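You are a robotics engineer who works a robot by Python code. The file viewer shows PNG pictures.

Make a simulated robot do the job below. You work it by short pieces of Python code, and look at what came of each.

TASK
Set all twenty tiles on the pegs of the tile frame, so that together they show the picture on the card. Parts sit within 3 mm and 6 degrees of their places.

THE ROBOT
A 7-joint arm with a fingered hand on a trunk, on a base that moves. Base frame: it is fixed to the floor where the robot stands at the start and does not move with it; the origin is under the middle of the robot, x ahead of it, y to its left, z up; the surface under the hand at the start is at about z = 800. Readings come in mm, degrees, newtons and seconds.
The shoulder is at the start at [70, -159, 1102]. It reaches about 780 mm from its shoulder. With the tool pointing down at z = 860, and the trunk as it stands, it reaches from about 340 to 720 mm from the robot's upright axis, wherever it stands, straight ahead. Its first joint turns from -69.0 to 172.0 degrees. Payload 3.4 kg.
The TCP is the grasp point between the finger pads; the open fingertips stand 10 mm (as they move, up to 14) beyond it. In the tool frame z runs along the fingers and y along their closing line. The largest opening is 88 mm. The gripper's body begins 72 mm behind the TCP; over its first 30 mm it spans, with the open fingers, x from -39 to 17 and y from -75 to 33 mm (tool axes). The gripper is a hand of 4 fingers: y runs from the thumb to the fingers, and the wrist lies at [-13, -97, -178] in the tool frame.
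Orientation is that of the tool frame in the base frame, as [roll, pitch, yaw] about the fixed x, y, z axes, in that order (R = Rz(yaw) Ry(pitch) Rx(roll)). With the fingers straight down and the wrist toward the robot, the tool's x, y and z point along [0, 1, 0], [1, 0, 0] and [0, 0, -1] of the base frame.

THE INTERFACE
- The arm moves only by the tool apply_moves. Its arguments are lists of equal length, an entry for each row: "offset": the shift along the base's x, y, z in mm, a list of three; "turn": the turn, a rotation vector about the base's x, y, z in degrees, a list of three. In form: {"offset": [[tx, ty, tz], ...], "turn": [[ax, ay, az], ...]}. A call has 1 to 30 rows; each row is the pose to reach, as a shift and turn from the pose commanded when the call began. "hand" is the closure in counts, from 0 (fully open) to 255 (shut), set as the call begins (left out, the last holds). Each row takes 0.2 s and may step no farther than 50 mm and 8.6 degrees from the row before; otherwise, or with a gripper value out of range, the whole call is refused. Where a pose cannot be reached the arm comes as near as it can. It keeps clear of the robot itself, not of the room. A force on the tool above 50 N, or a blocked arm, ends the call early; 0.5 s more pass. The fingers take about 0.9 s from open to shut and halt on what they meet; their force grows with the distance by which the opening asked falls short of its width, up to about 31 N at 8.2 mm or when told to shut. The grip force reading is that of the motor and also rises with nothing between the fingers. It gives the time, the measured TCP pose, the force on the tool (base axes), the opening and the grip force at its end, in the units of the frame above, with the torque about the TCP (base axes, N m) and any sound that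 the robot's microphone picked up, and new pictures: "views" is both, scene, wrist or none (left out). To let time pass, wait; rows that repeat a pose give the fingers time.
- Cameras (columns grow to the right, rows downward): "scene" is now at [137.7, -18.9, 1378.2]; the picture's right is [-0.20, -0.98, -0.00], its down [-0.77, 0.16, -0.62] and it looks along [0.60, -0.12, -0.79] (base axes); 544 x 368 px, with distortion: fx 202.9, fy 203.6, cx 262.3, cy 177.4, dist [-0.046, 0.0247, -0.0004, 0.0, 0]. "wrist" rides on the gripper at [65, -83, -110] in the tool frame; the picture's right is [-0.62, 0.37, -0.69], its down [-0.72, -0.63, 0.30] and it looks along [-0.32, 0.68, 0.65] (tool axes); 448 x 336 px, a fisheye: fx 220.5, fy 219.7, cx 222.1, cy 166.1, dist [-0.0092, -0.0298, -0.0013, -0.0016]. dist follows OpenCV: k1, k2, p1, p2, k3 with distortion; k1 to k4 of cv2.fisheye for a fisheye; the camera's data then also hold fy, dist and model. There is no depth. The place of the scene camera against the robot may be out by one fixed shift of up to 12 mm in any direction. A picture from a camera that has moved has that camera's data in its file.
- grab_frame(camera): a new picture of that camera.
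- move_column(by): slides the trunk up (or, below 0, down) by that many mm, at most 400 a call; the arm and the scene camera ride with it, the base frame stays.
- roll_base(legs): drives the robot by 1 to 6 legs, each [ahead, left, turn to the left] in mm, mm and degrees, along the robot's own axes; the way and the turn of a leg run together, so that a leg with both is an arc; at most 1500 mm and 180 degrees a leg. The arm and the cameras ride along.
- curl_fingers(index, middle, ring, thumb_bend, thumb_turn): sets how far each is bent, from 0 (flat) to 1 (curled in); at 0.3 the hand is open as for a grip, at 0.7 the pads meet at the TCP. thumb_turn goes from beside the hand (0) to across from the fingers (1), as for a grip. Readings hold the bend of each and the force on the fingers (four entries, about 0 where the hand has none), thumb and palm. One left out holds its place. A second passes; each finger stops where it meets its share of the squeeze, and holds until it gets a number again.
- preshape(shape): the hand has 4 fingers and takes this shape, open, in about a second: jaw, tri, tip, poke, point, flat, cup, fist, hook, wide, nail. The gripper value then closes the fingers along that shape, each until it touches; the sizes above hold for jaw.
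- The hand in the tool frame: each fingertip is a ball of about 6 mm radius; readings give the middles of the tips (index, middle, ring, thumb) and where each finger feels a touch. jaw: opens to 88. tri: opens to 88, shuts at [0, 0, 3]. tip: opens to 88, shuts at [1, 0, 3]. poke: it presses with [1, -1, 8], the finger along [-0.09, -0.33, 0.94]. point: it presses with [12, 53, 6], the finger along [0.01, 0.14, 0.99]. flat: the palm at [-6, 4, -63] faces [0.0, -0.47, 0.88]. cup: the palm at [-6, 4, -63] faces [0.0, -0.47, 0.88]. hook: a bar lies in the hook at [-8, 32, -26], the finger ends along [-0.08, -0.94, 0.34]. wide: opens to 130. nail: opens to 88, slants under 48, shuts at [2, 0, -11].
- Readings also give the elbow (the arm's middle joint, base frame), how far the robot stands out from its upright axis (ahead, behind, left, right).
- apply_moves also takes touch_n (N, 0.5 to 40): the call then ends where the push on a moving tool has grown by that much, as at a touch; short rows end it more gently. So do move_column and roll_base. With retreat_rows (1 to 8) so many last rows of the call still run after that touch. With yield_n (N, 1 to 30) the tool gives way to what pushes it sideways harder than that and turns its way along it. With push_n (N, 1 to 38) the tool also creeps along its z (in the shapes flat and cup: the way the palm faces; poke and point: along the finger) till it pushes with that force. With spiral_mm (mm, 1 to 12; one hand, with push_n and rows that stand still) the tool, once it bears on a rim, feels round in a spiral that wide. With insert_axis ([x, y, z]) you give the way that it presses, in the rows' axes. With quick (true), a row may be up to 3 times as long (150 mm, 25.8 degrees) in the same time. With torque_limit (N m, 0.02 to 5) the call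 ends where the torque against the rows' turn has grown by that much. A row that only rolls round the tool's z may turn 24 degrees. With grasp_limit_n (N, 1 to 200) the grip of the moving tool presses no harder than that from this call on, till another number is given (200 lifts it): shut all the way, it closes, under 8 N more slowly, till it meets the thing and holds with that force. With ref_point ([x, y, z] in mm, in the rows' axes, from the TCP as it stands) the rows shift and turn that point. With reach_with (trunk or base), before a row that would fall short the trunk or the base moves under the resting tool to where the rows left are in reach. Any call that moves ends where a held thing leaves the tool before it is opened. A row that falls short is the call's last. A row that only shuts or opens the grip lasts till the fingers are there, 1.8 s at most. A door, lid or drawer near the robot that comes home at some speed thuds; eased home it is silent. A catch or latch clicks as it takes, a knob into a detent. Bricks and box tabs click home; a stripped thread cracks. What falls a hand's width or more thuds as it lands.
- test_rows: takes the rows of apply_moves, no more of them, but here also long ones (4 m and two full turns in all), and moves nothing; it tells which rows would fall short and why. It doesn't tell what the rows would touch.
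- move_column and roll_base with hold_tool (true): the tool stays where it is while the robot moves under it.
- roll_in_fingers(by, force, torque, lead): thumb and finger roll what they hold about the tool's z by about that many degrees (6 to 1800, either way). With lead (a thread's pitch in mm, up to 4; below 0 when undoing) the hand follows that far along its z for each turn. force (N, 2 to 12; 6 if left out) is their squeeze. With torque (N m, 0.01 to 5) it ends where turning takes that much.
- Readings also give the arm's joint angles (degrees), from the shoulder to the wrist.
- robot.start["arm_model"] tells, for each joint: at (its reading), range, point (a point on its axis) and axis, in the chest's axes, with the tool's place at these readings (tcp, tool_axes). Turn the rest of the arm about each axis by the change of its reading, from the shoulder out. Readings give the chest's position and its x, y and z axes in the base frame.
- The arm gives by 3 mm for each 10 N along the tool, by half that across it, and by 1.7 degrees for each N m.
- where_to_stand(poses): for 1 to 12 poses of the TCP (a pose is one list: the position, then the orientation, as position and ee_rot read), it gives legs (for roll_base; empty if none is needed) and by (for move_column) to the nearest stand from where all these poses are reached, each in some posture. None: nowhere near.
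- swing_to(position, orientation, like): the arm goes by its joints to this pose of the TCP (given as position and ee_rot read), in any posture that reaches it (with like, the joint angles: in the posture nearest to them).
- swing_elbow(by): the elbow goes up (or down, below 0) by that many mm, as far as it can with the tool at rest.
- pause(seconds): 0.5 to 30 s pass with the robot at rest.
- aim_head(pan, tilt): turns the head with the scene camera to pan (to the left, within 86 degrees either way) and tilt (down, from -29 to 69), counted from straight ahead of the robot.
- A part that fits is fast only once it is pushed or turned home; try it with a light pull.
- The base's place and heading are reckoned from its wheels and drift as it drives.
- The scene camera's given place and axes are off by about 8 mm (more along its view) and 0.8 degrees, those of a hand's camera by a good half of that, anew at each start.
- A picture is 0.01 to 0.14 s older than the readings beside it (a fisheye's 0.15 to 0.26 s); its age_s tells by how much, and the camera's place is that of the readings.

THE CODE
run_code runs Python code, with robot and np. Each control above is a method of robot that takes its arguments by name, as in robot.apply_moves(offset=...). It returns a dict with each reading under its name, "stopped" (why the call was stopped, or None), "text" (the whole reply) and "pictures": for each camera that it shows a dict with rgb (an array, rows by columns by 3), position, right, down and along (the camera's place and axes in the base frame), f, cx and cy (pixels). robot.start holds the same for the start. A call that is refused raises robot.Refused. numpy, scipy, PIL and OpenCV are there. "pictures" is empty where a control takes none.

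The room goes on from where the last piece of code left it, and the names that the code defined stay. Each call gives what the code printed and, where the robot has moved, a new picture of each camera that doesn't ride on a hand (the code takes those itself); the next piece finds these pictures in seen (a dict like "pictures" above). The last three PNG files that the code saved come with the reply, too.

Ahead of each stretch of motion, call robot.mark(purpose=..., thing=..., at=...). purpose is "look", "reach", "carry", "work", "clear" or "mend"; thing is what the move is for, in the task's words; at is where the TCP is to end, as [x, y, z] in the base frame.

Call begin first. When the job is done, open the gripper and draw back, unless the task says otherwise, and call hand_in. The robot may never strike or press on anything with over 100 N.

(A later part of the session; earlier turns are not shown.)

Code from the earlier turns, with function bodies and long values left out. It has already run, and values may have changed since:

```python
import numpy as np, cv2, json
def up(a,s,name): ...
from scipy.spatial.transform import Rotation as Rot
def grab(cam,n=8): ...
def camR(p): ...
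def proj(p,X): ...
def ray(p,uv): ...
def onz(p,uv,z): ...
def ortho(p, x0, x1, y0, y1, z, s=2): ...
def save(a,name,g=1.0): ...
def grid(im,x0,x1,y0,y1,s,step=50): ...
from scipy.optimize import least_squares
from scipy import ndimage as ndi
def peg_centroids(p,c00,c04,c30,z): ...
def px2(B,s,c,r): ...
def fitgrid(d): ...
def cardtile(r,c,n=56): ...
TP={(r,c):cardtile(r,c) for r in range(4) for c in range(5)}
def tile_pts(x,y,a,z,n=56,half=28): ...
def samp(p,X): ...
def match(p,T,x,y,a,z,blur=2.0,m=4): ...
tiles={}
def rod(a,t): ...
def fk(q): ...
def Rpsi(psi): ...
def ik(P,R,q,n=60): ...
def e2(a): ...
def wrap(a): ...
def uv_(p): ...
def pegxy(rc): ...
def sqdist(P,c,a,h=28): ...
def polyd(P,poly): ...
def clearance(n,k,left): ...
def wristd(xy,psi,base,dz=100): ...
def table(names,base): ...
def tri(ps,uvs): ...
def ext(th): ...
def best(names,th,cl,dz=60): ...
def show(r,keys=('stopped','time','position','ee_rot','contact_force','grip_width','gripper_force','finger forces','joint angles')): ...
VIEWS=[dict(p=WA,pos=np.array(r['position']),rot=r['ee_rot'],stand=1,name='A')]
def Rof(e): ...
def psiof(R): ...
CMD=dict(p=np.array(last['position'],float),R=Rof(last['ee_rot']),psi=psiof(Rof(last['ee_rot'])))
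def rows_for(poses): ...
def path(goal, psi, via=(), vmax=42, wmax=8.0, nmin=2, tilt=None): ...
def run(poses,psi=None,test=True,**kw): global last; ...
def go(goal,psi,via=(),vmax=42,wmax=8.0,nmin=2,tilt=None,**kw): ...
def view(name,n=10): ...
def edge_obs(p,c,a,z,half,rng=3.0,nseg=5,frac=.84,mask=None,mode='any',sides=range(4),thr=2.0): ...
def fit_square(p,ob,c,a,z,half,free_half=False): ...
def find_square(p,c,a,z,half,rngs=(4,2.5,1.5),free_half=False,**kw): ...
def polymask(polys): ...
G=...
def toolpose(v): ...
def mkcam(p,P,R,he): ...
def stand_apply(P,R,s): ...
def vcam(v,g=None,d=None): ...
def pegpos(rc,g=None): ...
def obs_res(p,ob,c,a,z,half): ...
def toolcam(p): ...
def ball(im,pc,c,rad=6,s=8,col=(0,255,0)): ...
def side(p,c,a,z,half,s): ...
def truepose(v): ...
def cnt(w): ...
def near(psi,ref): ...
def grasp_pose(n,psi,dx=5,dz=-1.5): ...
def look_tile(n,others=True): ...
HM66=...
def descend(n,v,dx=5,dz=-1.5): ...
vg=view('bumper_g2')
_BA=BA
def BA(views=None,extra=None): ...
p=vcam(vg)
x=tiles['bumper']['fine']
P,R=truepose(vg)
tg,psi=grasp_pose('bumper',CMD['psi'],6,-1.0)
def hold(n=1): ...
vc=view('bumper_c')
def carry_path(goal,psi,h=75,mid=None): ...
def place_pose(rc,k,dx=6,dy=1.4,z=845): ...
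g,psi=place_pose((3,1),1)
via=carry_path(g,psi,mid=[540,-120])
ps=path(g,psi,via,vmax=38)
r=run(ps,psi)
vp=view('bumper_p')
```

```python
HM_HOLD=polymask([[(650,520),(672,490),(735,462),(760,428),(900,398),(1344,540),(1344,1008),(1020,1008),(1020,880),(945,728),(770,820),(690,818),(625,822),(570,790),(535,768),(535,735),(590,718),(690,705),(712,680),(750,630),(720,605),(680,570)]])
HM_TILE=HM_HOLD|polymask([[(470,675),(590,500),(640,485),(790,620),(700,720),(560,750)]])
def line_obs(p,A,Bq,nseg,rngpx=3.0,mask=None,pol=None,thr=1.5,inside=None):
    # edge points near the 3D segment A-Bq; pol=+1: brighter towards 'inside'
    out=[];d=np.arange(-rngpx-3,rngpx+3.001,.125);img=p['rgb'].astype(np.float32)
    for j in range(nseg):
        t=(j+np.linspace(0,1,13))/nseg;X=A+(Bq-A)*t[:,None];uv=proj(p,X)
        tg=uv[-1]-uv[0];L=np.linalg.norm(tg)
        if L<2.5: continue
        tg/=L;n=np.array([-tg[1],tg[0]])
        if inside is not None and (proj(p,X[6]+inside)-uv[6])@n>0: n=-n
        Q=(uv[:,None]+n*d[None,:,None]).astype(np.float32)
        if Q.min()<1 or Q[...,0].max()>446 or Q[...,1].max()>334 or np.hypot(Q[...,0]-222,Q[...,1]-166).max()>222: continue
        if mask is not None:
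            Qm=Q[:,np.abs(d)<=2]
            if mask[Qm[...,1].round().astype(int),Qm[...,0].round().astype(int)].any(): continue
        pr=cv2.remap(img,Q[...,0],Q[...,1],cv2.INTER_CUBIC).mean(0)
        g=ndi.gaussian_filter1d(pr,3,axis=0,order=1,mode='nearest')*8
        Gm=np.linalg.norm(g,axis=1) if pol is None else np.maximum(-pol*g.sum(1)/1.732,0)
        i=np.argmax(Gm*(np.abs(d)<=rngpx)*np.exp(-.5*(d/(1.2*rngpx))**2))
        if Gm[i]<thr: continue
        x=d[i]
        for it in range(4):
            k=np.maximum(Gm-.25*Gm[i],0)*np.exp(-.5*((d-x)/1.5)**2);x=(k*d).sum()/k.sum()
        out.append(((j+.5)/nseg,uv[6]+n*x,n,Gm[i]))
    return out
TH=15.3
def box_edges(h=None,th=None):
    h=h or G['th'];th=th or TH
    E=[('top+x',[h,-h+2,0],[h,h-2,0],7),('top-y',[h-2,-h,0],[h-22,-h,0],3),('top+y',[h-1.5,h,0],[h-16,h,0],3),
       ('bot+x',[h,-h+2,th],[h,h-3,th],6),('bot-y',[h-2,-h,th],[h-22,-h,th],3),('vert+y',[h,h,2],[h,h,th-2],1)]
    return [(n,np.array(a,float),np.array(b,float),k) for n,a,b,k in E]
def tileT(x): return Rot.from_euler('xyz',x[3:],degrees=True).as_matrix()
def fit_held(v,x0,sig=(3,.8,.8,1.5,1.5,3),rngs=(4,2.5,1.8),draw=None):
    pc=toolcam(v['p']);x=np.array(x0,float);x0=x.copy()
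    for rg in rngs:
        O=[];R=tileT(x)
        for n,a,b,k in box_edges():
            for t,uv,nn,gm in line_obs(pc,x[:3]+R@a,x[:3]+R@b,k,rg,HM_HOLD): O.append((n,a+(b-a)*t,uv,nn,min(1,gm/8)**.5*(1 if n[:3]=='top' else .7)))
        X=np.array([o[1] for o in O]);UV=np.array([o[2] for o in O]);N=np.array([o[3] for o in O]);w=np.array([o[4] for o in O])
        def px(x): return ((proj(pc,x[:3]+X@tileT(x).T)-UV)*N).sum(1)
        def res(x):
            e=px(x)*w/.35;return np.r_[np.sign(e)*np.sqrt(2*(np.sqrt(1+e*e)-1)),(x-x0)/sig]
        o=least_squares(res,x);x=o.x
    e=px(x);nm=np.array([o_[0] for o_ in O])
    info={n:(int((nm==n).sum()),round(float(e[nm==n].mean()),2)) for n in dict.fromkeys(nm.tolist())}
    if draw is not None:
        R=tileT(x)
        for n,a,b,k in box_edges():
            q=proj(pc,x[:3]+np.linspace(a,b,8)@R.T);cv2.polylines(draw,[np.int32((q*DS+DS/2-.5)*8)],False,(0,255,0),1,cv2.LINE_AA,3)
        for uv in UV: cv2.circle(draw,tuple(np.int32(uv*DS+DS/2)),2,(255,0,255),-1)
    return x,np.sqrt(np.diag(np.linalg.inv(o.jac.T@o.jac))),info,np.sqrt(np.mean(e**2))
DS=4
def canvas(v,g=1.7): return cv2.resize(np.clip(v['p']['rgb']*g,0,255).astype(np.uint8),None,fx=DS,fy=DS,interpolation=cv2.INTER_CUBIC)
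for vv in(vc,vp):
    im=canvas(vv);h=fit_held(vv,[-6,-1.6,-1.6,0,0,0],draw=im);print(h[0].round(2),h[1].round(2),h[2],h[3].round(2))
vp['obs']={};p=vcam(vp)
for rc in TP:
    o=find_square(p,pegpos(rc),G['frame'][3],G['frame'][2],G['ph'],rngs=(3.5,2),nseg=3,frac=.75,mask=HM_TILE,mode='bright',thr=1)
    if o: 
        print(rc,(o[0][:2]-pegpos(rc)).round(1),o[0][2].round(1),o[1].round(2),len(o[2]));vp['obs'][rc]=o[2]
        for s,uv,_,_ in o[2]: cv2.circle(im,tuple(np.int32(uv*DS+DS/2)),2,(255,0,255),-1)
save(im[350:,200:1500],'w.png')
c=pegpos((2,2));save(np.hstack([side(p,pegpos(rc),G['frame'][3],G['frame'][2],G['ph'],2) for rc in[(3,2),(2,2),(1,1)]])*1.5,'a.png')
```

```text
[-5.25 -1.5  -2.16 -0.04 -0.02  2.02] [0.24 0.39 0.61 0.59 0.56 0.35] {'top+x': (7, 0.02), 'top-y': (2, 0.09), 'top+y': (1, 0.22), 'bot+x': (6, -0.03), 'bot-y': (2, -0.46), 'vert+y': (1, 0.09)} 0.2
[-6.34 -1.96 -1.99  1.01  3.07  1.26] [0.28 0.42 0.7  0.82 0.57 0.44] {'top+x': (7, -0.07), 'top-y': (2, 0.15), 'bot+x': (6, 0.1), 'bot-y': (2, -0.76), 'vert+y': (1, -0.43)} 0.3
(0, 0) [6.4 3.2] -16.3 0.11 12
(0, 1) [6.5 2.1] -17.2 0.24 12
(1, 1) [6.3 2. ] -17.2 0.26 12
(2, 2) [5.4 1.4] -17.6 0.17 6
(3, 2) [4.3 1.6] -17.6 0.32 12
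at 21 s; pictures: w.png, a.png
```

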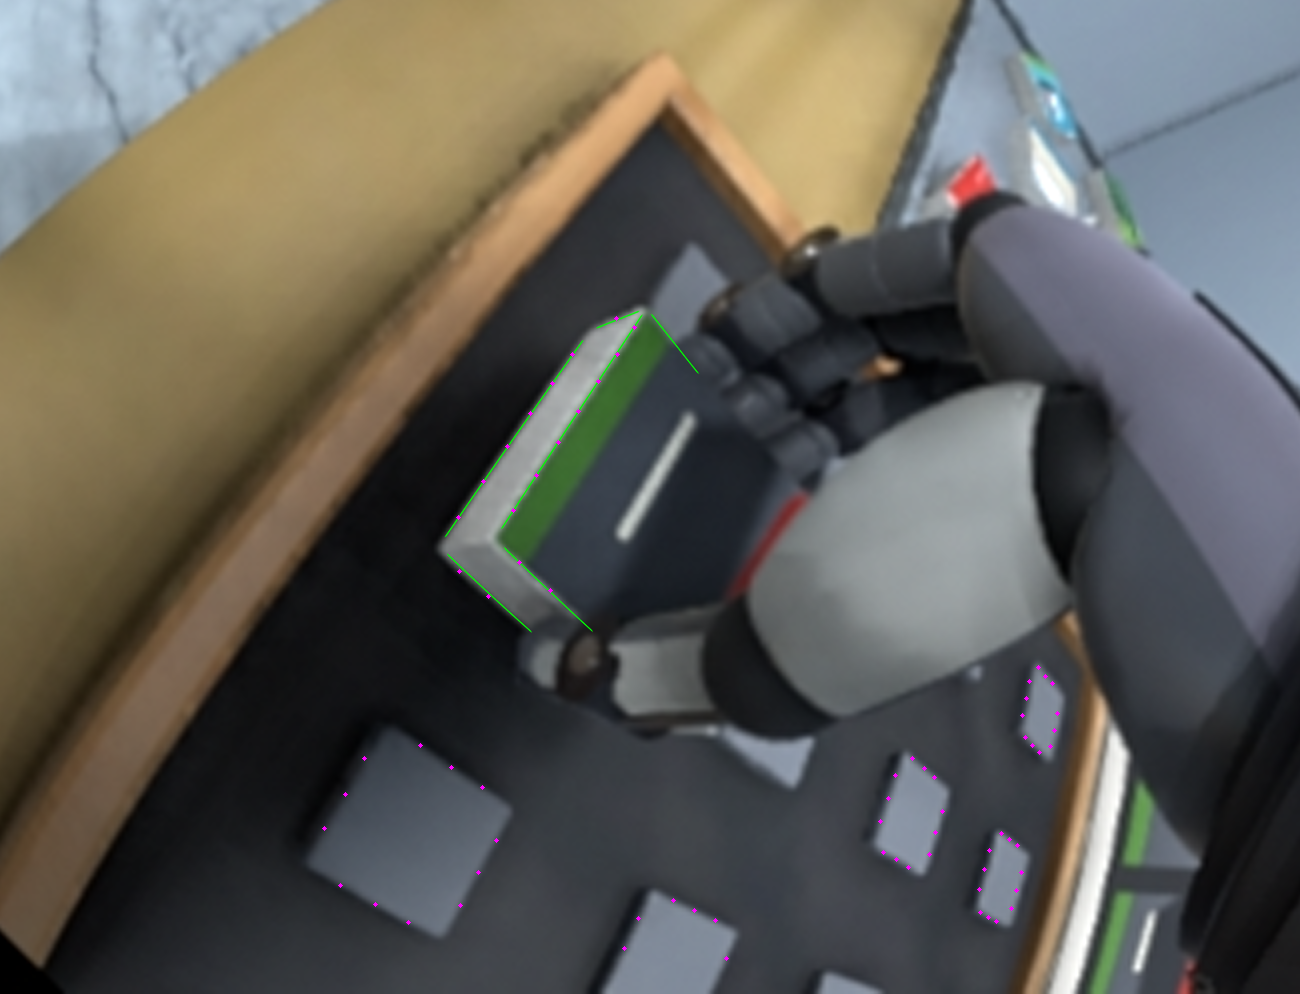

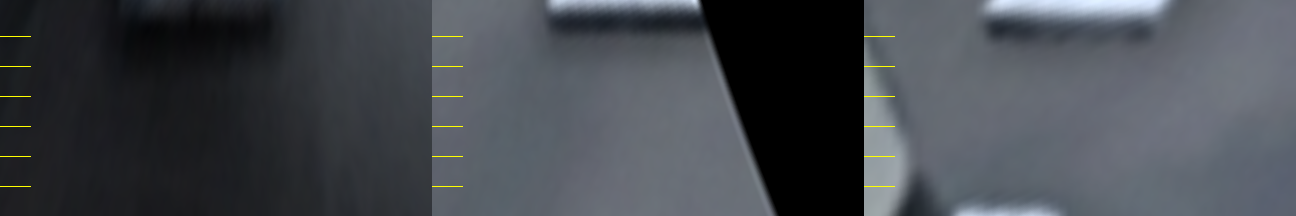

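```python
p=vcam(vp);vp['obs']={}
for rc in [(0,0),(0,1),(1,1),(2,2),(3,2),(2,1),(1,2)]:
    ob=edge_obs(p,pegpos(rc)+[5.5,1.8],G['frame'][3]+.5,G['frame'][2],G['ph'],2.0,nseg=3,frac=.75,mask=HM_TILE,mode='bright',thr=1)
    if ob: vp['obs'][rc]=ob
print({k:len(o) for k,o in vp['obs'].items()})
print(BA().round(2))
def frame_ortho(p,z,u0,u1,v0,v1,s=4):
    f=G['frame'];us=u1-(np.arange(int((u1-u0)*s))+.5)/s;vs=v1-(np.arange(int((v1-v0)*s))+.5)/s
    A,Bv=np.meshgrid(us,vs,indexing='ij');XY=f[:2]+A[...,None]*e2(f[3])+Bv[...,None]*e2(f[3]+90)
    return samp(p,np.concatenate([XY,np.full(A.shape+(1,),z)],-1))
ims=[]
for vv in(VIEWS[0],VIEWS[1],vp):
    Bf=(-170,-90,100,200);ims.append(grid(frame_ortho(vcam(vv),G['frame'][2],*Bf,6)*1.6,*Bf,6,10))
ims2=[]
for vv in(VIEWS[0],VIEWS[1],VIEWS[4]):
    Bf=(-170,-90,-200,-100);ims2.append(grid(frame_ortho(vcam(vv),G['frame'][2],*Bf,6)*1.6,*Bf,6,10))
save(np.vstack([np.hstack(ims),np.hstack(ims2)]),'a.png')
```

```text
{(0, 0): 12, (0, 1): 12, (1, 1): 12, (2, 2): 6, (3, 2): 12, (2, 1): 2}
he [ 1.7   3.74 -0.    0.07 -0.3   0.36] [0.61 0.6  3.   0.08 0.08 0.15] 
frame [636.93  28.83 815.61 -18.12] pitch,peg,tile,tz [ 68.02  14.69  26.75 821.26] [0.81 0.83 3.07 0.14 0.14 0.05 0.08 3.07] {0: array([ 0.03, -0.71,  0.02])} rms 0.58
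[[ 0.   -0.04  0.77  0.07  0.01 -0.  ]
 [ 0.56  0.29 -0.51  0.02 -0.    0.06]
 [-0.64  0.26 -0.16 -0.15  0.11  0.05]
 [-0.15  0.17 -0.13 -0.18  0.04  0.05]
 [ 0.85 -0.31  0.41 -0.07  0.24 -0.24]
 [ 0.38  0.32  1.04  0.03  0.14  0.04]
 [-1.   -0.69 -1.42  0.05  0.02 -0.05]]
at 21 s; pictures: a.png
```

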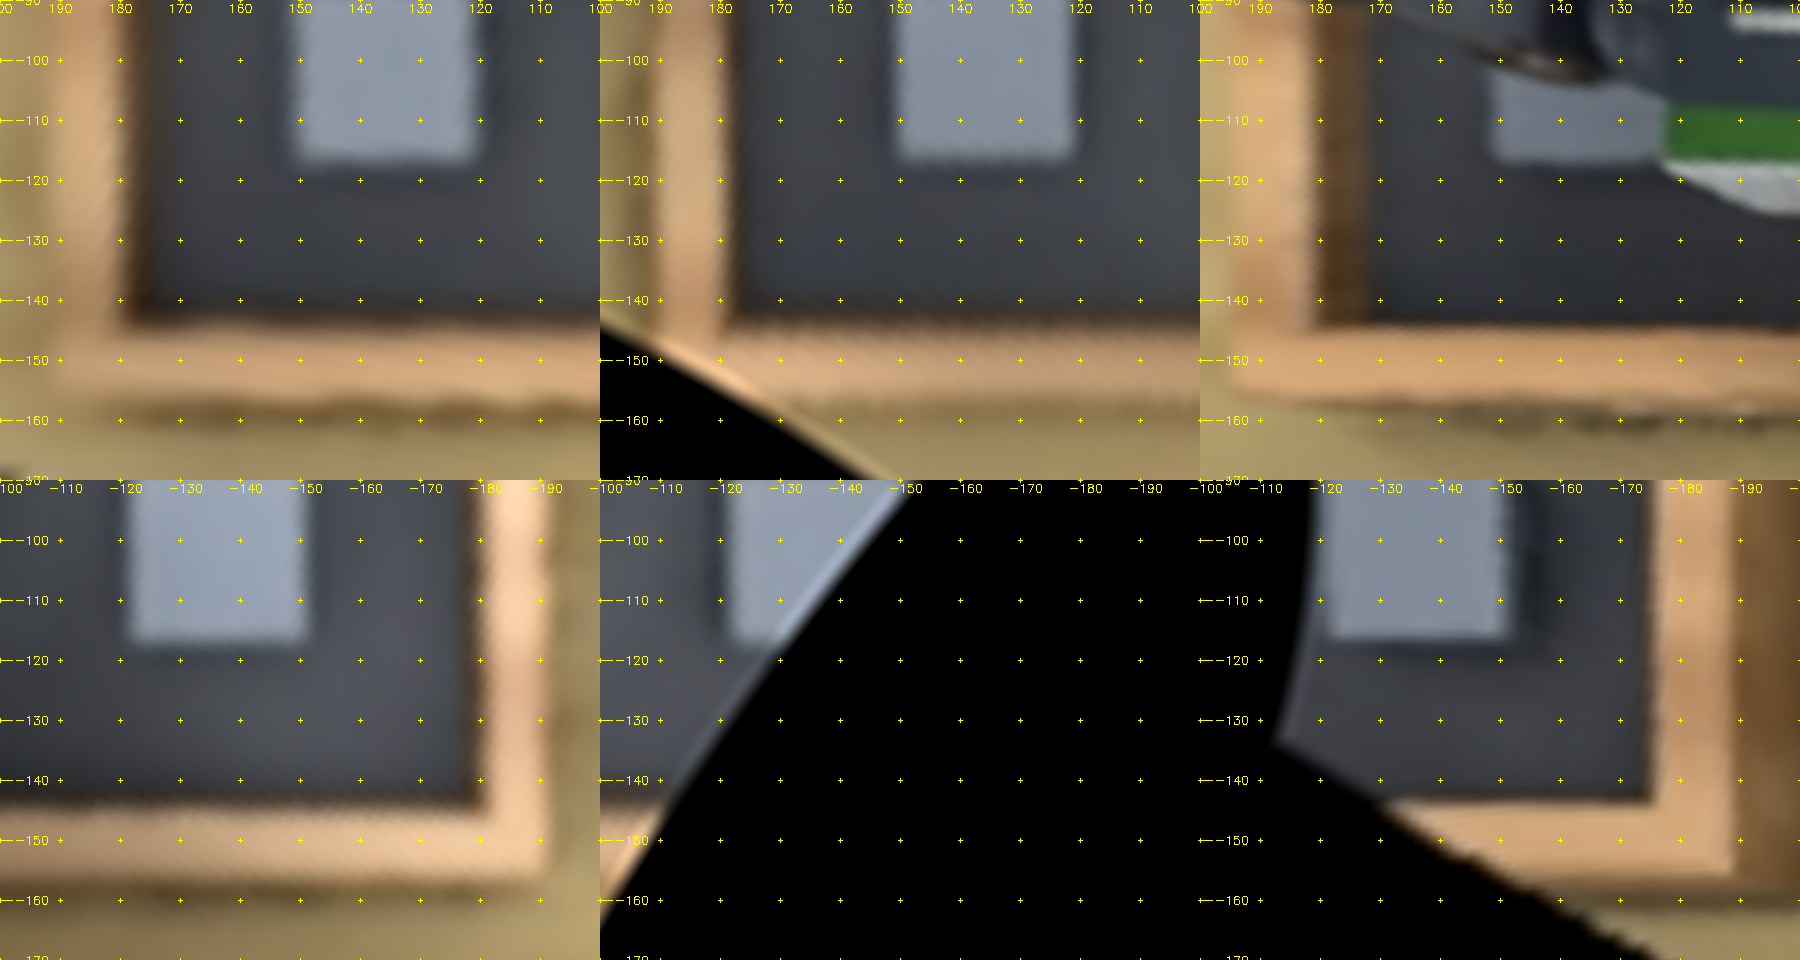

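```python
def align(v,x,rc,k):
    P,R=truepose(v);Rt=R@tileT(x);c=P+R@x[:3]+Rt@[0,0,TH]
    dpsi=wrap(G['frame'][3]+90*k-psiof(Rt))
    off=Rot.from_euler('z',dpsi,degrees=True).apply(c-P)
    Pn=np.r_[pegpos(rc),G['frame'][2]]-off
    print('tile bottom off peg (tool x,y):',(R.T@np.r_[c[:2]-pegpos(rc),0])[:2].round(2),'above peg',round(c[2]-G['frame'][2],2),'dpsi',round(dpsi,2),'tilt',(np.degrees(R.T@np.cross([0,0,-1],Rt[:,2])))[:2].round(1))
    return CMD['p']+Pn-P,CMD['psi']+dpsi   # commanded pose at which the tile's bottom is level with the peg's top
h=fit_held(vp,[-6,-2,-1.6,0,0,0],sig=(3,.6,.8,1.5,3,3));print(h[0].round(2))
g,psi=align(vp,h[0],(3,1),1);print(g,psi,CMD['p'])
r=go(g+[0,0,4],psi,via=[np.r_[g[:2],CMD['p'][2]-3]],vmax=6);show(r)
v2=view('bumper_p2');v2['tp']=toolpose(v2);print(v2['tp'][0]-CMD['p'])
def peg_obs(v,p,free,mask,rng=2.0):
    out={}
    for rc in free:
        ob=edge_obs(p,pegpos(rc),G['frame'][3],G['frame'][2],G['ph'],rng,nseg=3,frac=.75,mask=mask,mode='bright',thr=1)
        if ob: out[rc]=ob
    return out
v2['d']=vp['d'].copy();v2['obs']=peg_obs(v2,vcam(v2),[rc for rc in TP if rc!=(3,1)],HM_TILE,2.5);print({k:len(o) for k,o in v2['obs'].items()})
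print(BA()[-2:].round(2))
im=canvas(v2);h=fit_held(v2,h[0],sig=(3,.6,.8,1.5,3,3),draw=im);print(h[0].round(2),h[2]);g2,psi2=align(v2,h[0],(3,1),1);print(g2,psi2)
for k,ob in v2['obs'].items():
    for s,uv,_,_ in ob: cv2.circle(im,tuple(np.int32(uv*DS+DS/2)),2,(255,0,255),-1)
save(im[350:,200:1500],'w.png')
```

```text
[-5.45 -2.16 -1.87  1.05  3.48  1.42]
tile bottom off peg (tool x,y): [ 3.01 -2.34] above peg 14.32 dpsi 1.1 tilt [0.9 3.4]
[558.1153141  128.51424629 830.68122195] 73.07017901147118 [554.60537262 127.27594469 845.        ]
{'stopped': None, 'time': 23.3, 'position': [556.1, 129.1, 835.8], 'ee_rot': [179.8, -0.2, 163.2], 'contact_force': [-0.3, 0.3, 0.1], 'grip_width': 48.6, 'gripper_force': 14.8, 'finger forces': [8.3, 3.9, 1.6, 0.0, 13.8, 0.1], 'joint angles': [107.0, 44.9, 51.8, 113.9, -76.8, -25.3, -18.0]}
[-1.87379915  1.6799483   0.7104613 ]
{(0, 0): 12, (0, 1): 12, (1, 0): 2, (1, 1): 12, (2, 1): 3, (2, 2): 4, (3, 0): 3, (3, 2): 12}
he [ 1.59  3.44 -0.05  0.06 -0.25  0.32] [0.56 0.54 3.   0.07 0.07 0.14] 
frame [636.63  29.09 815.97 -18.1 ] pitch,peg,tile,tz [ 67.99  14.72  26.76 821.39] [0.71 0.75 3.06 0.13 0.13 0.04 0.08 3.06] {0: array([ 0.12, -0.58,  0.  ])} rms 0.58
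[[-1.17 -0.28 -1.07  0.04 -0.01 -0.06]
 [ 0.17 -0.65 -0.99  0.07  0.11  0.05]]
[-5.06 -2.58 -1.88  1.29  3.96  2.51] {'top+x': (7, -0.02), 'top-y': (2, 0.13), 'bot+x': (6, -0.02), 'bot-y': (2, -0.62), 'vert+y': (1, -0.39)}
tile bottom off peg (tool x,y): [ 1.48 -0.11] above peg 5.03 dpsi 1.07 tilt [0.9 4.3]
[559.4905231  128.13692894 829.65425667] 74.14298057139034
at 23 s; pictures: scene, w.png
```

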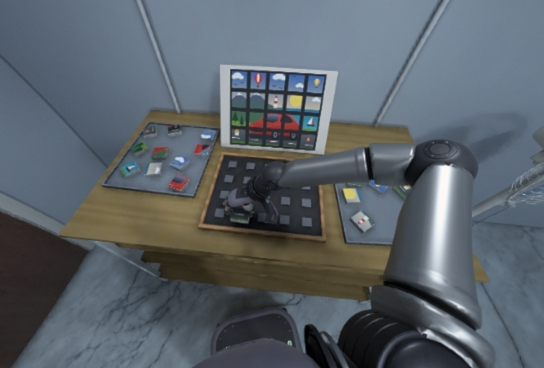

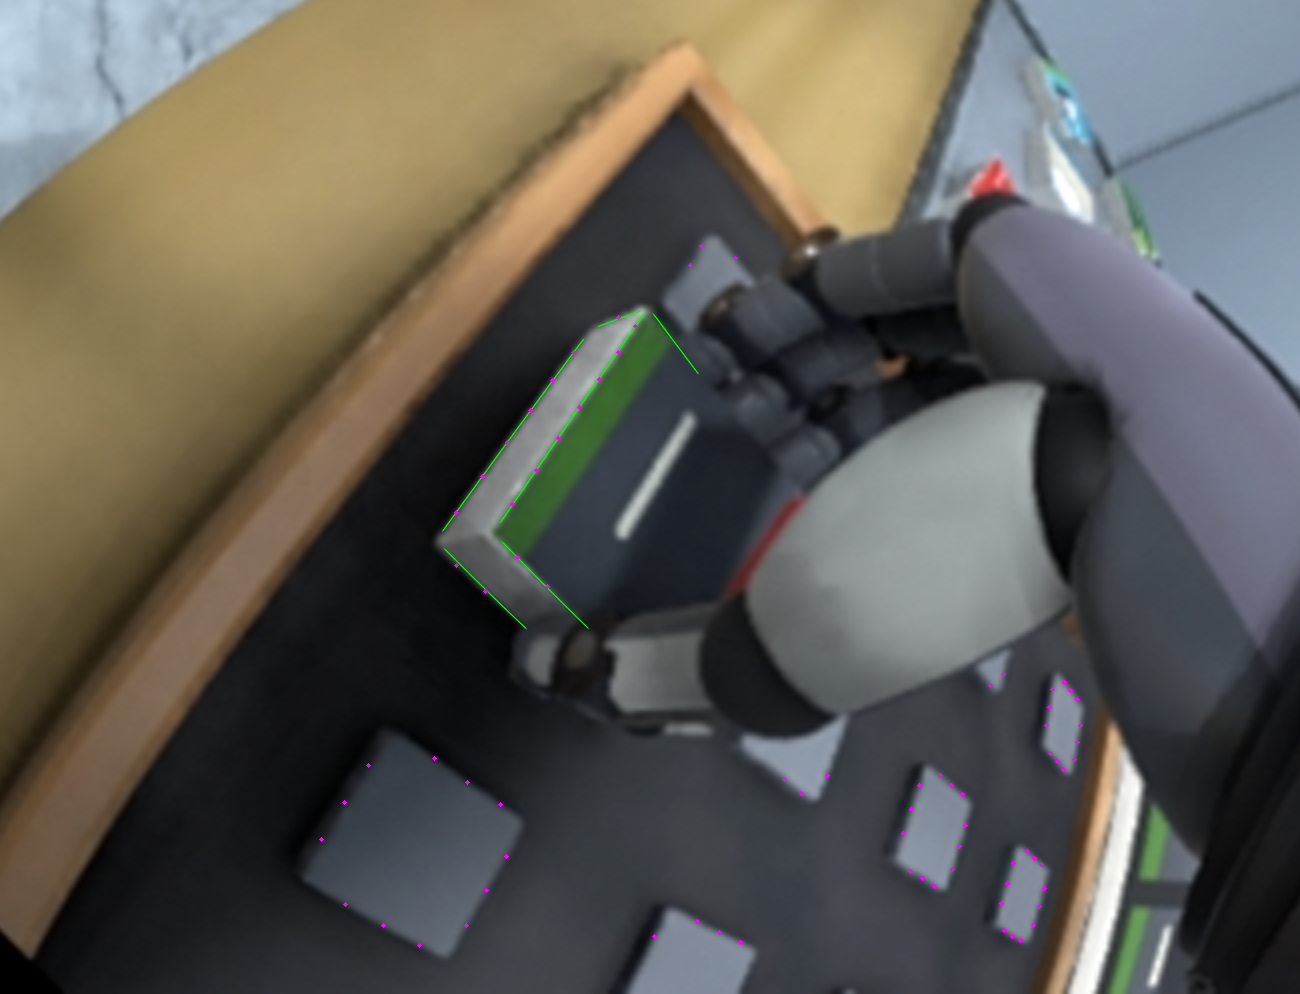

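```python
def lin(p):
    q=dict(p);q['rgb']=(255*(np.clip(p['rgb'],0,255)/255)**2.2*2.5).astype(np.float32);return q
for vv in(vc,vp,v2):
    for gam in(0,1):
        w=dict(vv);w['p']=lin(vv['p']) if gam else vv['p']
        h=fit_held(w,[-6,-2,-1.6,0,0,1],sig=(3,1,.8,2,4,3));print(vv['name'],gam,h[0].round(2),h[2],h[3].round(2))
# peg size versus distance, with and without gamma
for vv,rc in((VIEWS[0],(2,2)),(VIEWS[0],(3,3)),(VIEWS[1],(1,1)),(v2,(3,2)),(v2,(1,1))):
    for gam in(0,1):
        p=vcam(vv);p=lin(p) if gam else p
        o=find_square(p,pegpos(rc),G['frame'][3],G['frame'][2],G['ph'],rngs=(2,2),nseg=3,frac=.7,mode='bright',thr=.2,free_half=True);print(vv['name'],rc,gam,(o[0]-[*pegpos(rc),G['frame'][3],0]).round(2),o[1].round(2))
def held_ortho(v,x,half=32,s=8):
    pc=toolcam(v['p']);g=(np.arange(2*half*s)+.5)/s-half;Y,X=np.meshgrid(-g,-g,indexing='ij')
    return samp(pc,x[:3]+np.stack([X,Y,0*X],-1)@tileT(x).T)
ims=[held_ortho(vv,np.array([-5.6,-1.8,-1.9,0,0,2.])) for vv in(vc,vp,v2)]
save(np.hstack([grid(i*2,-32,32,-32,32,8,10) for i in ims]),'a.png')
```

```text
bumper_c 0 [-4.35 -1.87 -2.1  -0.03  0.06  2.13] {'top+x': (7, 0.01), 'top-y': (2, 0.09), 'top+y': (1, 0.21), 'bot+x': (6, -0.02), 'bot-y': (2, -0.45), 'vert+y': (1, 0.08)} 0.2
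bumper_c 1 [-4.4  -1.65 -1.88 -0.32  0.53  2.07] {'top+x': (7, 0.01), 'top-y': (2, 0.03), 'top+y': (1, 0.14), 'bot+x': (6, 0.02), 'bot-y': (2, -0.22), 'vert+y': (1, 0.32)} 0.16
bumper_p 0 [-5.42 -2.47 -1.85  1.3   3.6   1.51] {'top+x': (7, -0.02), 'top-y': (2, 0.15), 'bot+x': (6, -0.02), 'bot-y': (2, -0.64), 'vert+y': (1, -0.46)} 0.27
bumper_p 1 [-5.58 -2.07 -1.99  0.45  1.71  1.07] {'top+x': (7, 0.0), 'top-y': (2, 0.08), 'top+y': (1, 0.09), 'bot+x': (6, -0.03), 'bot-y': (2, -0.33), 'vert+y': (1, -0.16)} 0.14
bumper_p2 0 [-5.09 -2.55 -1.81  1.25  3.94  2.51] {'top+x': (7, -0.02), 'top-y': (2, 0.16), 'bot+x': (6, -0.01), 'bot-y': (2, -0.62), 'vert+y': (1, -0.41)} 0.25
bumper_p2 1 [-5.32 -2.13 -1.78  0.57  2.03  2.18] {'top+x': (7, -0.01), 'top-y': (2, 0.08), 'bot+x': (6, -0.02), 'bot-y': (2, -0.24), 'vert+y': (1, -0.27)} 0.13
0 (2, 2) 0 [ 0.21  0.06  0.56 14.49] 0.03
0 (2, 2) 1 [ 0.2   0.07  0.67 14.05] 0.03
0 (3, 3) 0 [-0.12 -0.13  0.45 14.7 ] 0.03
0 (3, 3) 1 [-0.1  -0.1   0.55 14.26] 0.03
A (1, 1) 0 [ 0.1   0.03  0.17 14.61] 0.07
A (1, 1) 1 [ 0.09  0.03  0.02 14.16] 0.07
bumper_p2 (3, 2) 0 [ 0.08  0.07 -0.18 14.78] 0.1
bumper_p2 (3, 2) 1 [ 0.32 -0.06 -0.12 14.47] 0.16
bumper_p2 (1, 1) 0 [-0.16 -0.06  0.8  14.96] 0.1
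bumper_p2 (1, 1) 1 [ 0.02 -0.07  0.56 14.52] 0.06
at 23 s; pictures: a.png
```

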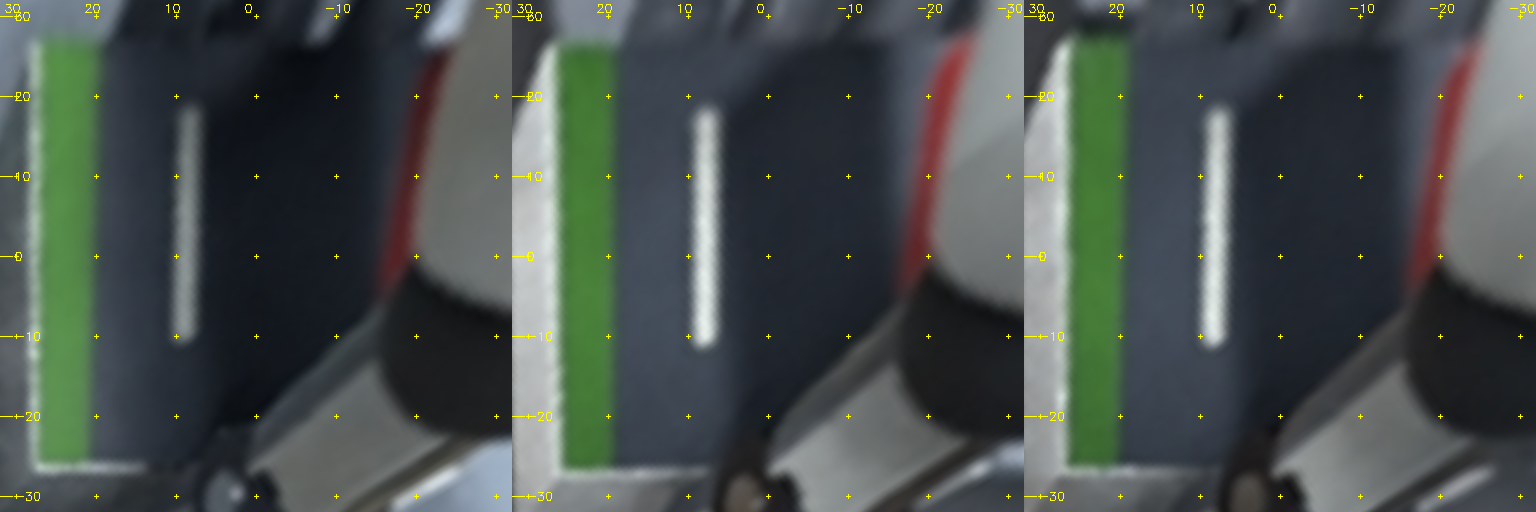

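```python
_fit_held=fit_held
def fit_held(v,x0,sig=(3,1,.8,1.5,2,3),**kw):
    w=dict(v);w['p']=lin(v['p']);return _fit_held(w,x0,sig,**kw)
h=fit_held(v2,[-5.5,-2,-1.7,0,0,1.5]);print(h[0].round(2));g2,psi2=align(v2,h[0],(3,1),1)
R=Rpsi(psi2);ps=[(g2+[0,0,z],R) for z in(3,1.5,0,-1.5,-3,-4.5,-6,-7.5)]
r=run(ps,psi2,touch_n=3);print(r['text'])
v3=view('bumper_s');v3['tp']=toolpose(v3);v3['d']=v2['d'].copy();v3['obs']=peg_obs(v3,vcam(v3),[rc for rc in TP if rc!=(3,1)],HM_TILE,2.5)
print(BA()[-2:].round(2))
im=canvas(v3);h3=fit_held(v3,h[0],draw=im);print(h3[0].round(2),h3[2]);align(v3,h3[0],(3,1),1)
save(im[350:,200:1500],'w.png')
```

```text
[-5.29 -2.16 -1.92  0.51  1.87  2.16]
tile bottom off peg (tool x,y): [0.68 0.49] above peg 5.04 dpsi 0.76 tilt [0.2 2.1]
time: 25.2
position: [558.1, 129.2, 825.0]
ee_rot: [179.8, 0.0, 163.7]
contact_force: [0.9, 1.5, 0.4]
wrist_torque: [0.02, 0.02, 0.01]
grip_width: 47.9
gripper_force: 15.1
shape: jaw
bend: [0.5, 0.49, 0.5, 0.47, 0.99]
finger forces: [8.6, 4.6, 2.3, 0.1, 13.2, 0.0]
fingertips: [[5.7, 28.0, 2.7], [-9.2, 28.7, 3.3], [-22.7, 29.4, 0.8], [2.0, -32.5, 3.1]]
touch: [[5.4, 25.4, 3.5], [-7.7, 25.0, 3.7], [-22.8, 25.1, 1.3], [0.9, -29.1, 3.2]]
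joint angles: [104.7, 44.9, 52.5, 113.0, -77.5, -25.0, -19.2]
elbow: [405.1, -183.0, 1145.7]
joints allow a turn about the tool's z of: [0.0, -170.0]
trunk travel left (down, up): [-729.0, 111.0]
robot x, y, heading: [126.6, 152.9, -0.1]
stands out: [477.0, 233.0, 238.0, 416.0]
chest position: [126.1, 153.1, 1106.6]
chest axes: [[1.0, -0.0015, -0.0006], [0.0015, 1.0, 0.0008], [0.0006, -0.0008, 1.0]]
head pan, tilt: [-11.7, 52.0]
he [ 1.68  3.21 -0.08  0.04 -0.22  0.3 ] [0.53 0.51 3.   0.07 0.07 0.13] 
frame [636.64  29.43 816.15 -18.1 ] pitch,peg,tile,tz [ 67.98  14.75  26.77 821.41] [0.66 0.71 3.05 0.13 0.13 0.04 0.08 3.05] {0: array([ 0.3 , -0.44, -0.01])} rms 0.57
[[ 0.39 -0.21 -0.77  0.05  0.1   0.04]
 [-0.58 -1.11 -0.81  0.09  0.07  0.07]]
[-5.07 -2.13 -1.9   0.3   1.84  1.81] {'top+x': (7, 0.0), 'top-y': (2, -0.01), 'top+y': (1, -0.07), 'bot+x': (6, -0.03), 'bot-y': (2, 0.04), 'vert+y': (1, -0.27)}
tile bottom off peg (tool x,y): [0.08 0.02] above peg -5.64 dpsi -0.08 tilt [-0.   1.9]
at 25 s; pictures: scene, w.png
```

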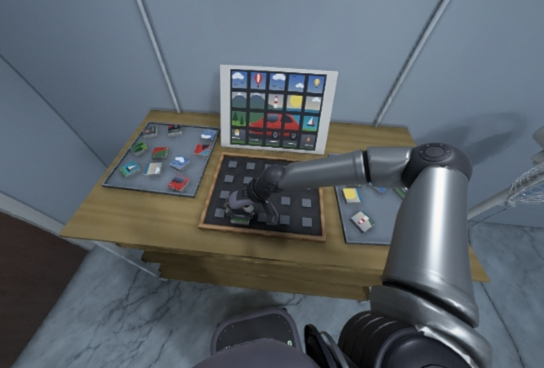

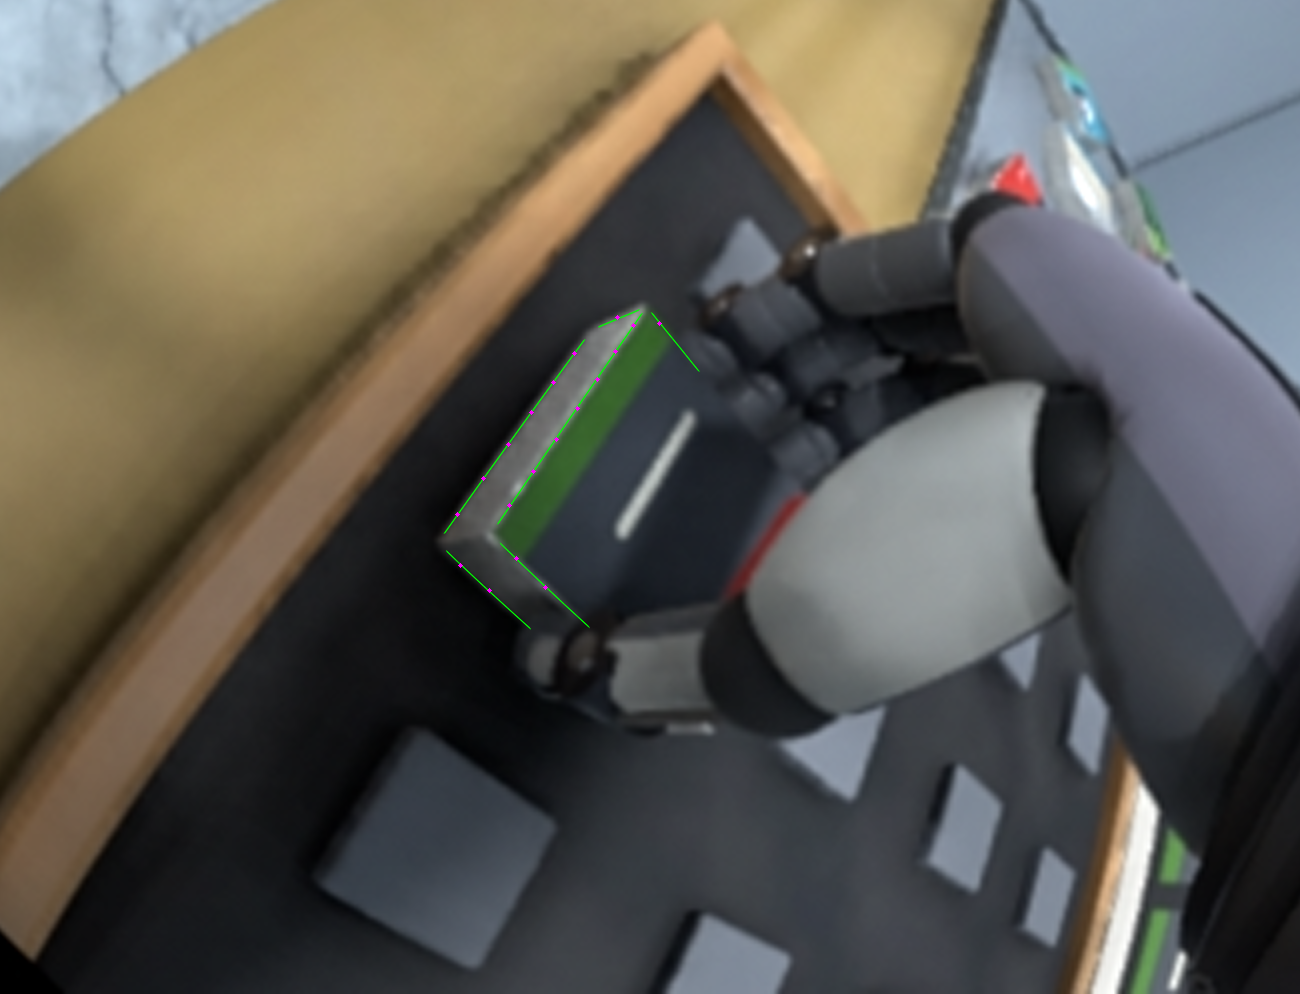

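```python
print(CMD['p'],g2)
ps=[(CMD['p']+[0,0,z],R) for z in(-1,-2,-3,-4,-5,-6)]
r=run(ps,psi2,touch_n=4);print(r['text'])
v4=view('bumper_s2');v4['tp']=toolpose(v4);v4['d']=v3['d'].copy();v4['obs']=peg_obs(v4,vcam(v4),[rc for rc in TP if rc!=(3,1)],HM_TILE,2.5)
print(BA()[-2:].round(2))
im=canvas(v4);h4=fit_held(v4,h3[0],draw=im);print(h4[0].round(2),h4[2]);align(v4,h4[0],(3,1),1)
save(im[350:,200:1500],'w.png')
p=vcam(v4);save(np.hstack([side(p,pegpos(rc),G['frame'][3],G['frame'][2],G['ph'],2) for rc in[(3,2),(2,2),(1,1),(0,1)]])*1.5,'a.png')
```

```text
[558.58163441 127.79445863 822.14321845] [558.58163441 127.79445863 829.64321845]
time: 26.5
position: [558.3, 129.2, 824.8]
ee_rot: [179.8, -0.1, 163.6]
contact_force: [-1.1, 1.6, 2.2]
wrist_torque: [-0.04, 0.02, -0.02]
grip_width: 47.9
gripper_force: 15.1
shape: jaw
bend: [0.5, 0.49, 0.5, 0.47, 0.99]
finger forces: [8.6, 4.6, 2.2, 0.1, 13.3, 0.0]
fingertips: [[5.7, 28.0, 2.7], [-9.2, 28.7, 3.3], [-22.7, 29.4, 0.8], [2.0, -32.5, 3.1]]
touch: [[4.7, 24.8, 3.4], [-9.0, 24.8, 2.9], [-23.1, 25.4, 1.3], [0.2, -29.1, 3.6]]
joint angles: [104.7, 44.8, 52.5, 112.8, -77.2, -25.0, -19.4]
elbow: [408.8, -185.7, 1143.0]
joints allow a turn about the tool's z of: [0.0, -170.0]
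trunk travel left (down, up): [-729.0, 111.0]
robot x, y, heading: [126.6, 152.8, -0.1]
stands out: [478.0, 233.0, 238.0, 415.0]
chest position: [125.8, 153.2, 1106.5]
chest axes: [[1.0, -0.0016, -0.0004], [0.0016, 1.0, 0.0006], [0.0004, -0.0006, 1.0]]
head pan, tilt: [-11.7, 52.0]
stopped in row 4: the force on the tool changed by as much as was asked; the commanded pose now lies on the row's line, as far along as the tool got
he [ 1.72  3.08 -0.08  0.03 -0.2   0.28] [0.52 0.49 3.   0.07 0.06 0.13] 
frame [636.65  29.61 816.34 -18.1 ] pitch,peg,tile,tz [ 67.96  14.76  26.78 821.47] [0.63 0.69 3.04 0.13 0.13 0.04 0.08 3.05] {0: array([ 0.45, -0.37, -0.03])} rms 0.57
[[-0.43 -0.88 -0.62  0.08  0.07  0.05]
 [-0.54 -0.86 -0.98  0.05  0.04  0.11]]
[-4.97 -2.07 -1.76  0.25  1.38  1.71] {'top+x': (7, -0.0), 'top-y': (2, -0.02), 'top+y': (1, -0.12), 'bot+x': (6, -0.02), 'bot-y': (2, 0.17), 'vert+y': (1, -0.21)}
tile bottom off peg (tool x,y): [-0.14  0.17] above peg -6.35 dpsi -0.17 tilt [0.  1.5]
at 26 s; pictures: scene, w.png, a.png
```

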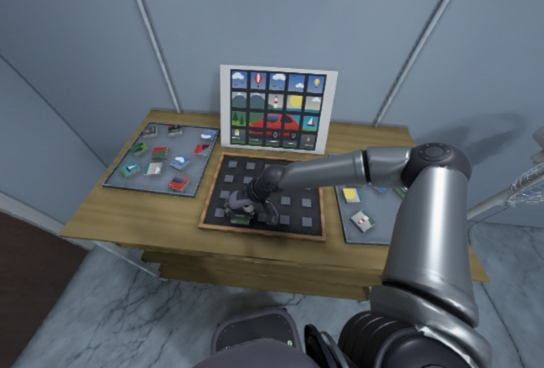

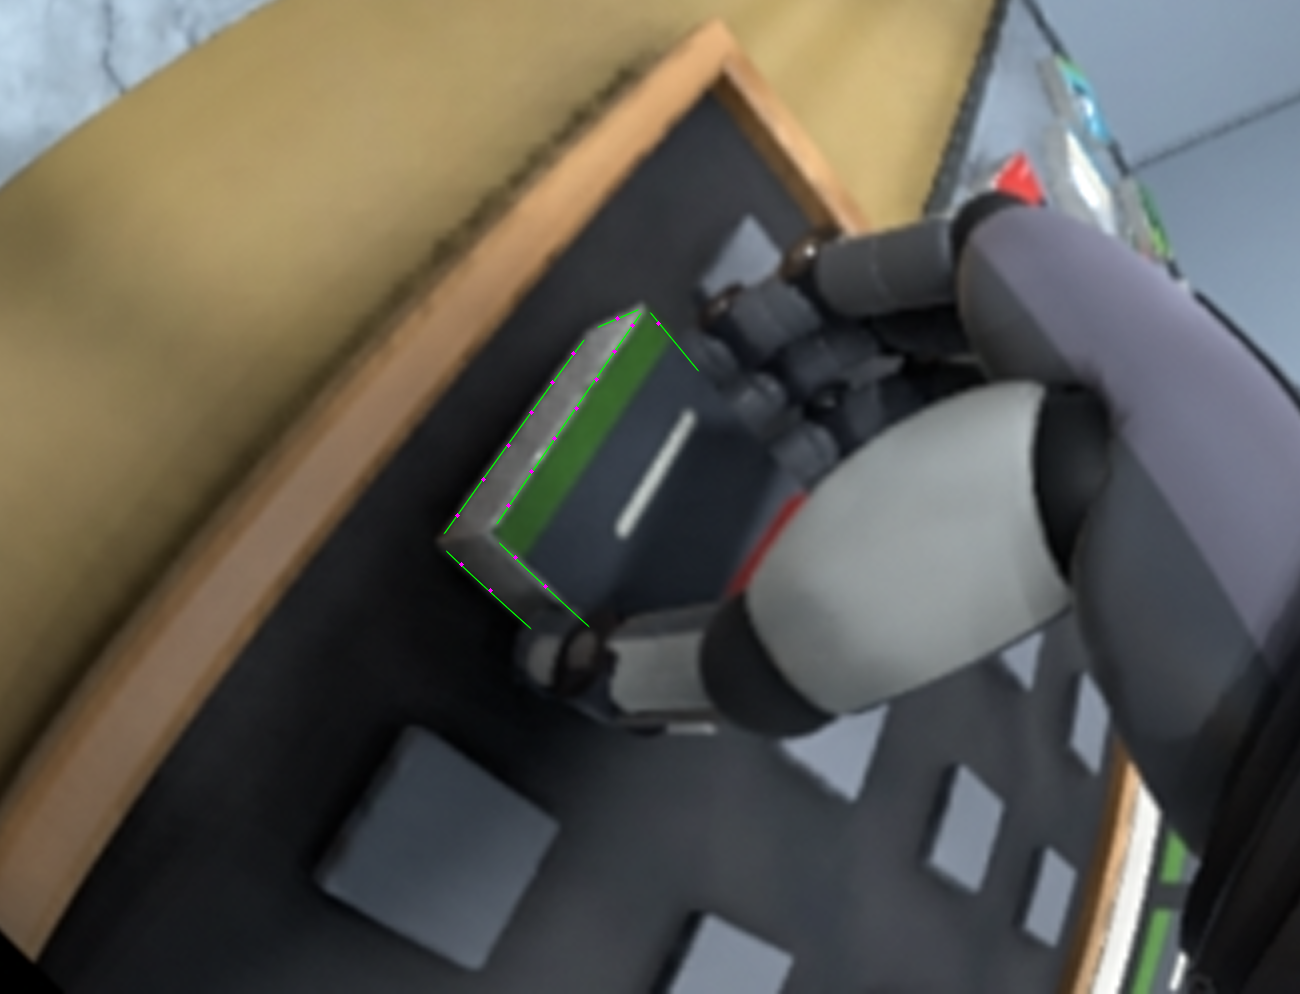

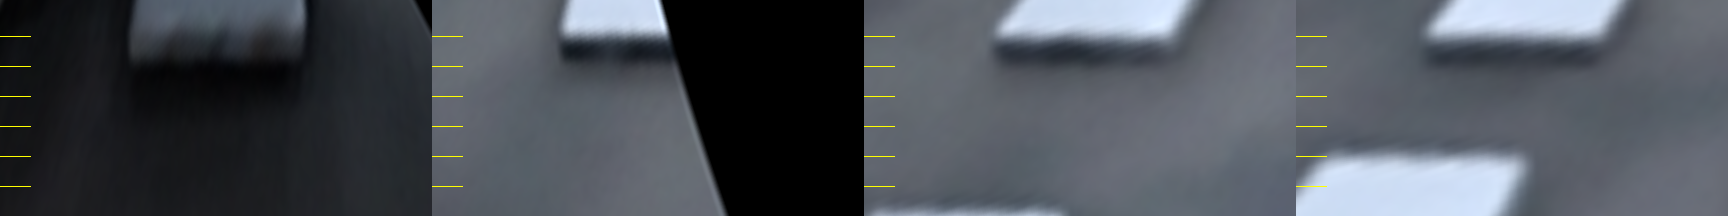

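```python
robot.mark(purpose='clear',thing='tile with the car bumper',at=(CMD['p']+[0,0,40]).tolist())
r=run(hold(1),hand=95,test=False);print(r['text'])
```

```text
time: 27.4
position: [557.6, 127.6, 823.6]
ee_rot: [179.8, -0.1, 163.6]
contact_force: [0.2, 0.0, 0.3]
mean force: [0.02, 1.31, 1.44]
wrist_torque: [0.01, 0.0, 0.02]
grip_width: 56.4
gripper_force: 0.1
shape: jaw
bend: [0.46, 0.46, 0.46, 0.43, 0.99]
finger forces: [0.0, 0.1, 0.1, 0.0, 0.0, 0.0]
fingertips: [[5.3, 31.7, 3.2], [-8.4, 32.5, 3.8], [-22.6, 31.9, 0.7], [1.1, -35.1, 2.9]]
joint angles: [104.6, 44.9, 52.5, 112.8, -77.2, -25.0, -19.5]
elbow: [408.7, -185.3, 1142.4]
joints allow a turn about the tool's z of: [0.0, -170.0]
trunk travel left (down, up): [-729.0, 111.0]
robot x, y, heading: [126.6, 152.8, -0.1]
stands out: [478.0, 233.0, 238.0, 416.0]
chest position: [126.1, 152.7, 1106.5]
chest axes: [[1.0, -0.0017, -0.0006], [0.0017, 1.0, 0.0011], [0.0006, -0.0011, 1.0]]
head pan, tilt: [-11.7, 52.0]
at 27 s; pictures: scene
```

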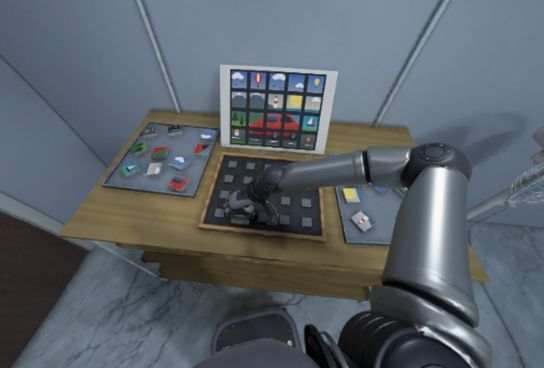

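```python
r=go(CMD['p']+[0,0,50],CMD['psi'],vmax=22);show(r)
v5=view('bumper_u');v5['tp']=toolpose(v5);v5['d']=v4['d'].copy()
HM_P=HM_HOLD|HM66
PLACED={}
def occluded(p,X,skip=None):
    # is the point hidden by a placed tile?
    X=np.atleast_2d(X);out=np.zeros(len(X),bool);C=p['position']
    for rc in PLACED:
        if rc==skip: continue
        c=pegpos(rc);a=G['frame'][3];Bm=np.array([[*e2(a),0],[*e2(a+90),0],[0,0,1]]);o=(X-np.r_[c,0])@Bm.T;d=(C-X)@Bm.T+1e-9
        lo=np.array([-30,-30,G['frame'][2]-5]);hi=np.array([30,30,G['frame'][2]+13])
        t1=(lo-o)/d;t2=(hi-o)/d;tn=np.minimum(t1,t2).max(1);tf=np.maximum(t1,t2).min(1);out|=(tn<tf)&(tf>0)
    return out
def peg_obs(v,p,free,mask,rng=2.0):
    out={};a=G['frame'][3]
    for rc in free:
        c=pegpos(rc);ob=edge_obs(p,c,a,G['frame'][2],G['ph'],rng,nseg=3,frac=.75,mask=mask,mode='bright',thr=1);keep=[]
        for o in ob:
            X=onz(p,o[1],G['frame'][2])[0];n=e2(a+90*o[0])
            if occluded(p,[X,X+np.r_[n*3,0],X+np.r_[e2(a+90*o[0]+90)*4,0],X-np.r_[e2(a+90*o[0]+90)*4,0]]).any(): continue
            slope=(p['position'][:2]-X[:2])@n/(p['position'][2]-X[2])
            if 0<slope<.55: continue   # thin near side: top and foot blur together
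            keep.append(o)
        if keep: out[rc]=keep
    return out
for vv in(vp,v2,v3,v4): vv['obs']=peg_obs(vv,vcam(vv),[rc for rc in TP if rc!=(3,1)],HM_TILE,2.0)
PLACED[(3,1)]='bumper'
v5['obs']=peg_obs(v5,vcam(v5),[rc for rc in TP if rc not in PLACED],HM_P,2.5)
print(BA()[-5:].round(2))
p=vcam(v5);im=canvas(v5)
for z in(825,826,827,828):
    o=find_square(p,pegpos((3,1)),G['frame'][3],z,G['th'],mask=HM_P,rngs=(3,2,1.5),nseg=6,free_half=True);print(z,(o[0]-[*pegpos((3,1)),G['frame'][3],0]).round(2),o[1].round(2),len(o[2]))
for ob in list(v5['obs'].values())+[o[2]]:
    for s,uv,_,_ in ob: cv2.circle(im,tuple(np.int32(uv*DS+DS/2)),2,(255,0,255),-1)
save(im[350:,200:1500],'w.png')
for vv in(v3,v4):
    h=fit_held(vv,h3[0]);align(vv,h[0],(3,1),1)
```

```text
{'stopped': None, 'time': 28.7, 'position': [557.4, 129.2, 873.3], 'ee_rot': [179.8, -0.1, 163.7], 'contact_force': [0.2, -1.2, 0.3], 'grip_width': 57.0, 'gripper_force': 0.1, 'finger forces': [0.0, 0.0, 0.0, 0.0, 0.1, 0.1], 'joint angles': [111.1, 47.2, 54.8, 115.7, -72.1, -30.7, -19.8]}
he [ 1.64  3.02 -0.06  0.03 -0.17  0.27] [0.51 0.49 3.   0.07 0.06 0.13] 
frame [636.56  29.71 816.49 -18.1 ] pitch,peg,tile,tz [ 67.96  14.76  26.78 821.51] [0.62 0.67 3.04 0.12 0.13 0.04 0.08 3.05] {0: array([ 0.48, -0.35, -0.04])} rms 0.56
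[[-0.52  0.42 -0.73  0.05  0.03 -0.07]
 [ 0.41  0.15 -0.36  0.    0.05 -0.01]
 [-0.55 -0.75 -0.38  0.06  0.06  0.06]
 [-0.72 -0.7  -0.71  0.03  0.03  0.11]
 [ 0.14 -0.54 -1.24  0.06  0.06 -0.  ]]
825 [ 1.15  0.55  0.26 26.63] 0.51 18
826 [ 0.57  0.19  0.26 26.46] 0.51 18
827 [ 0.07 -0.2   0.19 26.35] 0.36 17
828 [-0.52 -0.56  0.19 26.18] 0.36 17
tile bottom off peg (tool x,y): [0.11 0.04] above peg -5.64 dpsi -0.14 tilt [-0.  2.]
tile bottom off peg (tool x,y): [-0.02  0.14] above peg -6.26 dpsi -0.18 tilt [0.1 1.5]
at 29 s; pictures: scene, w.png
```

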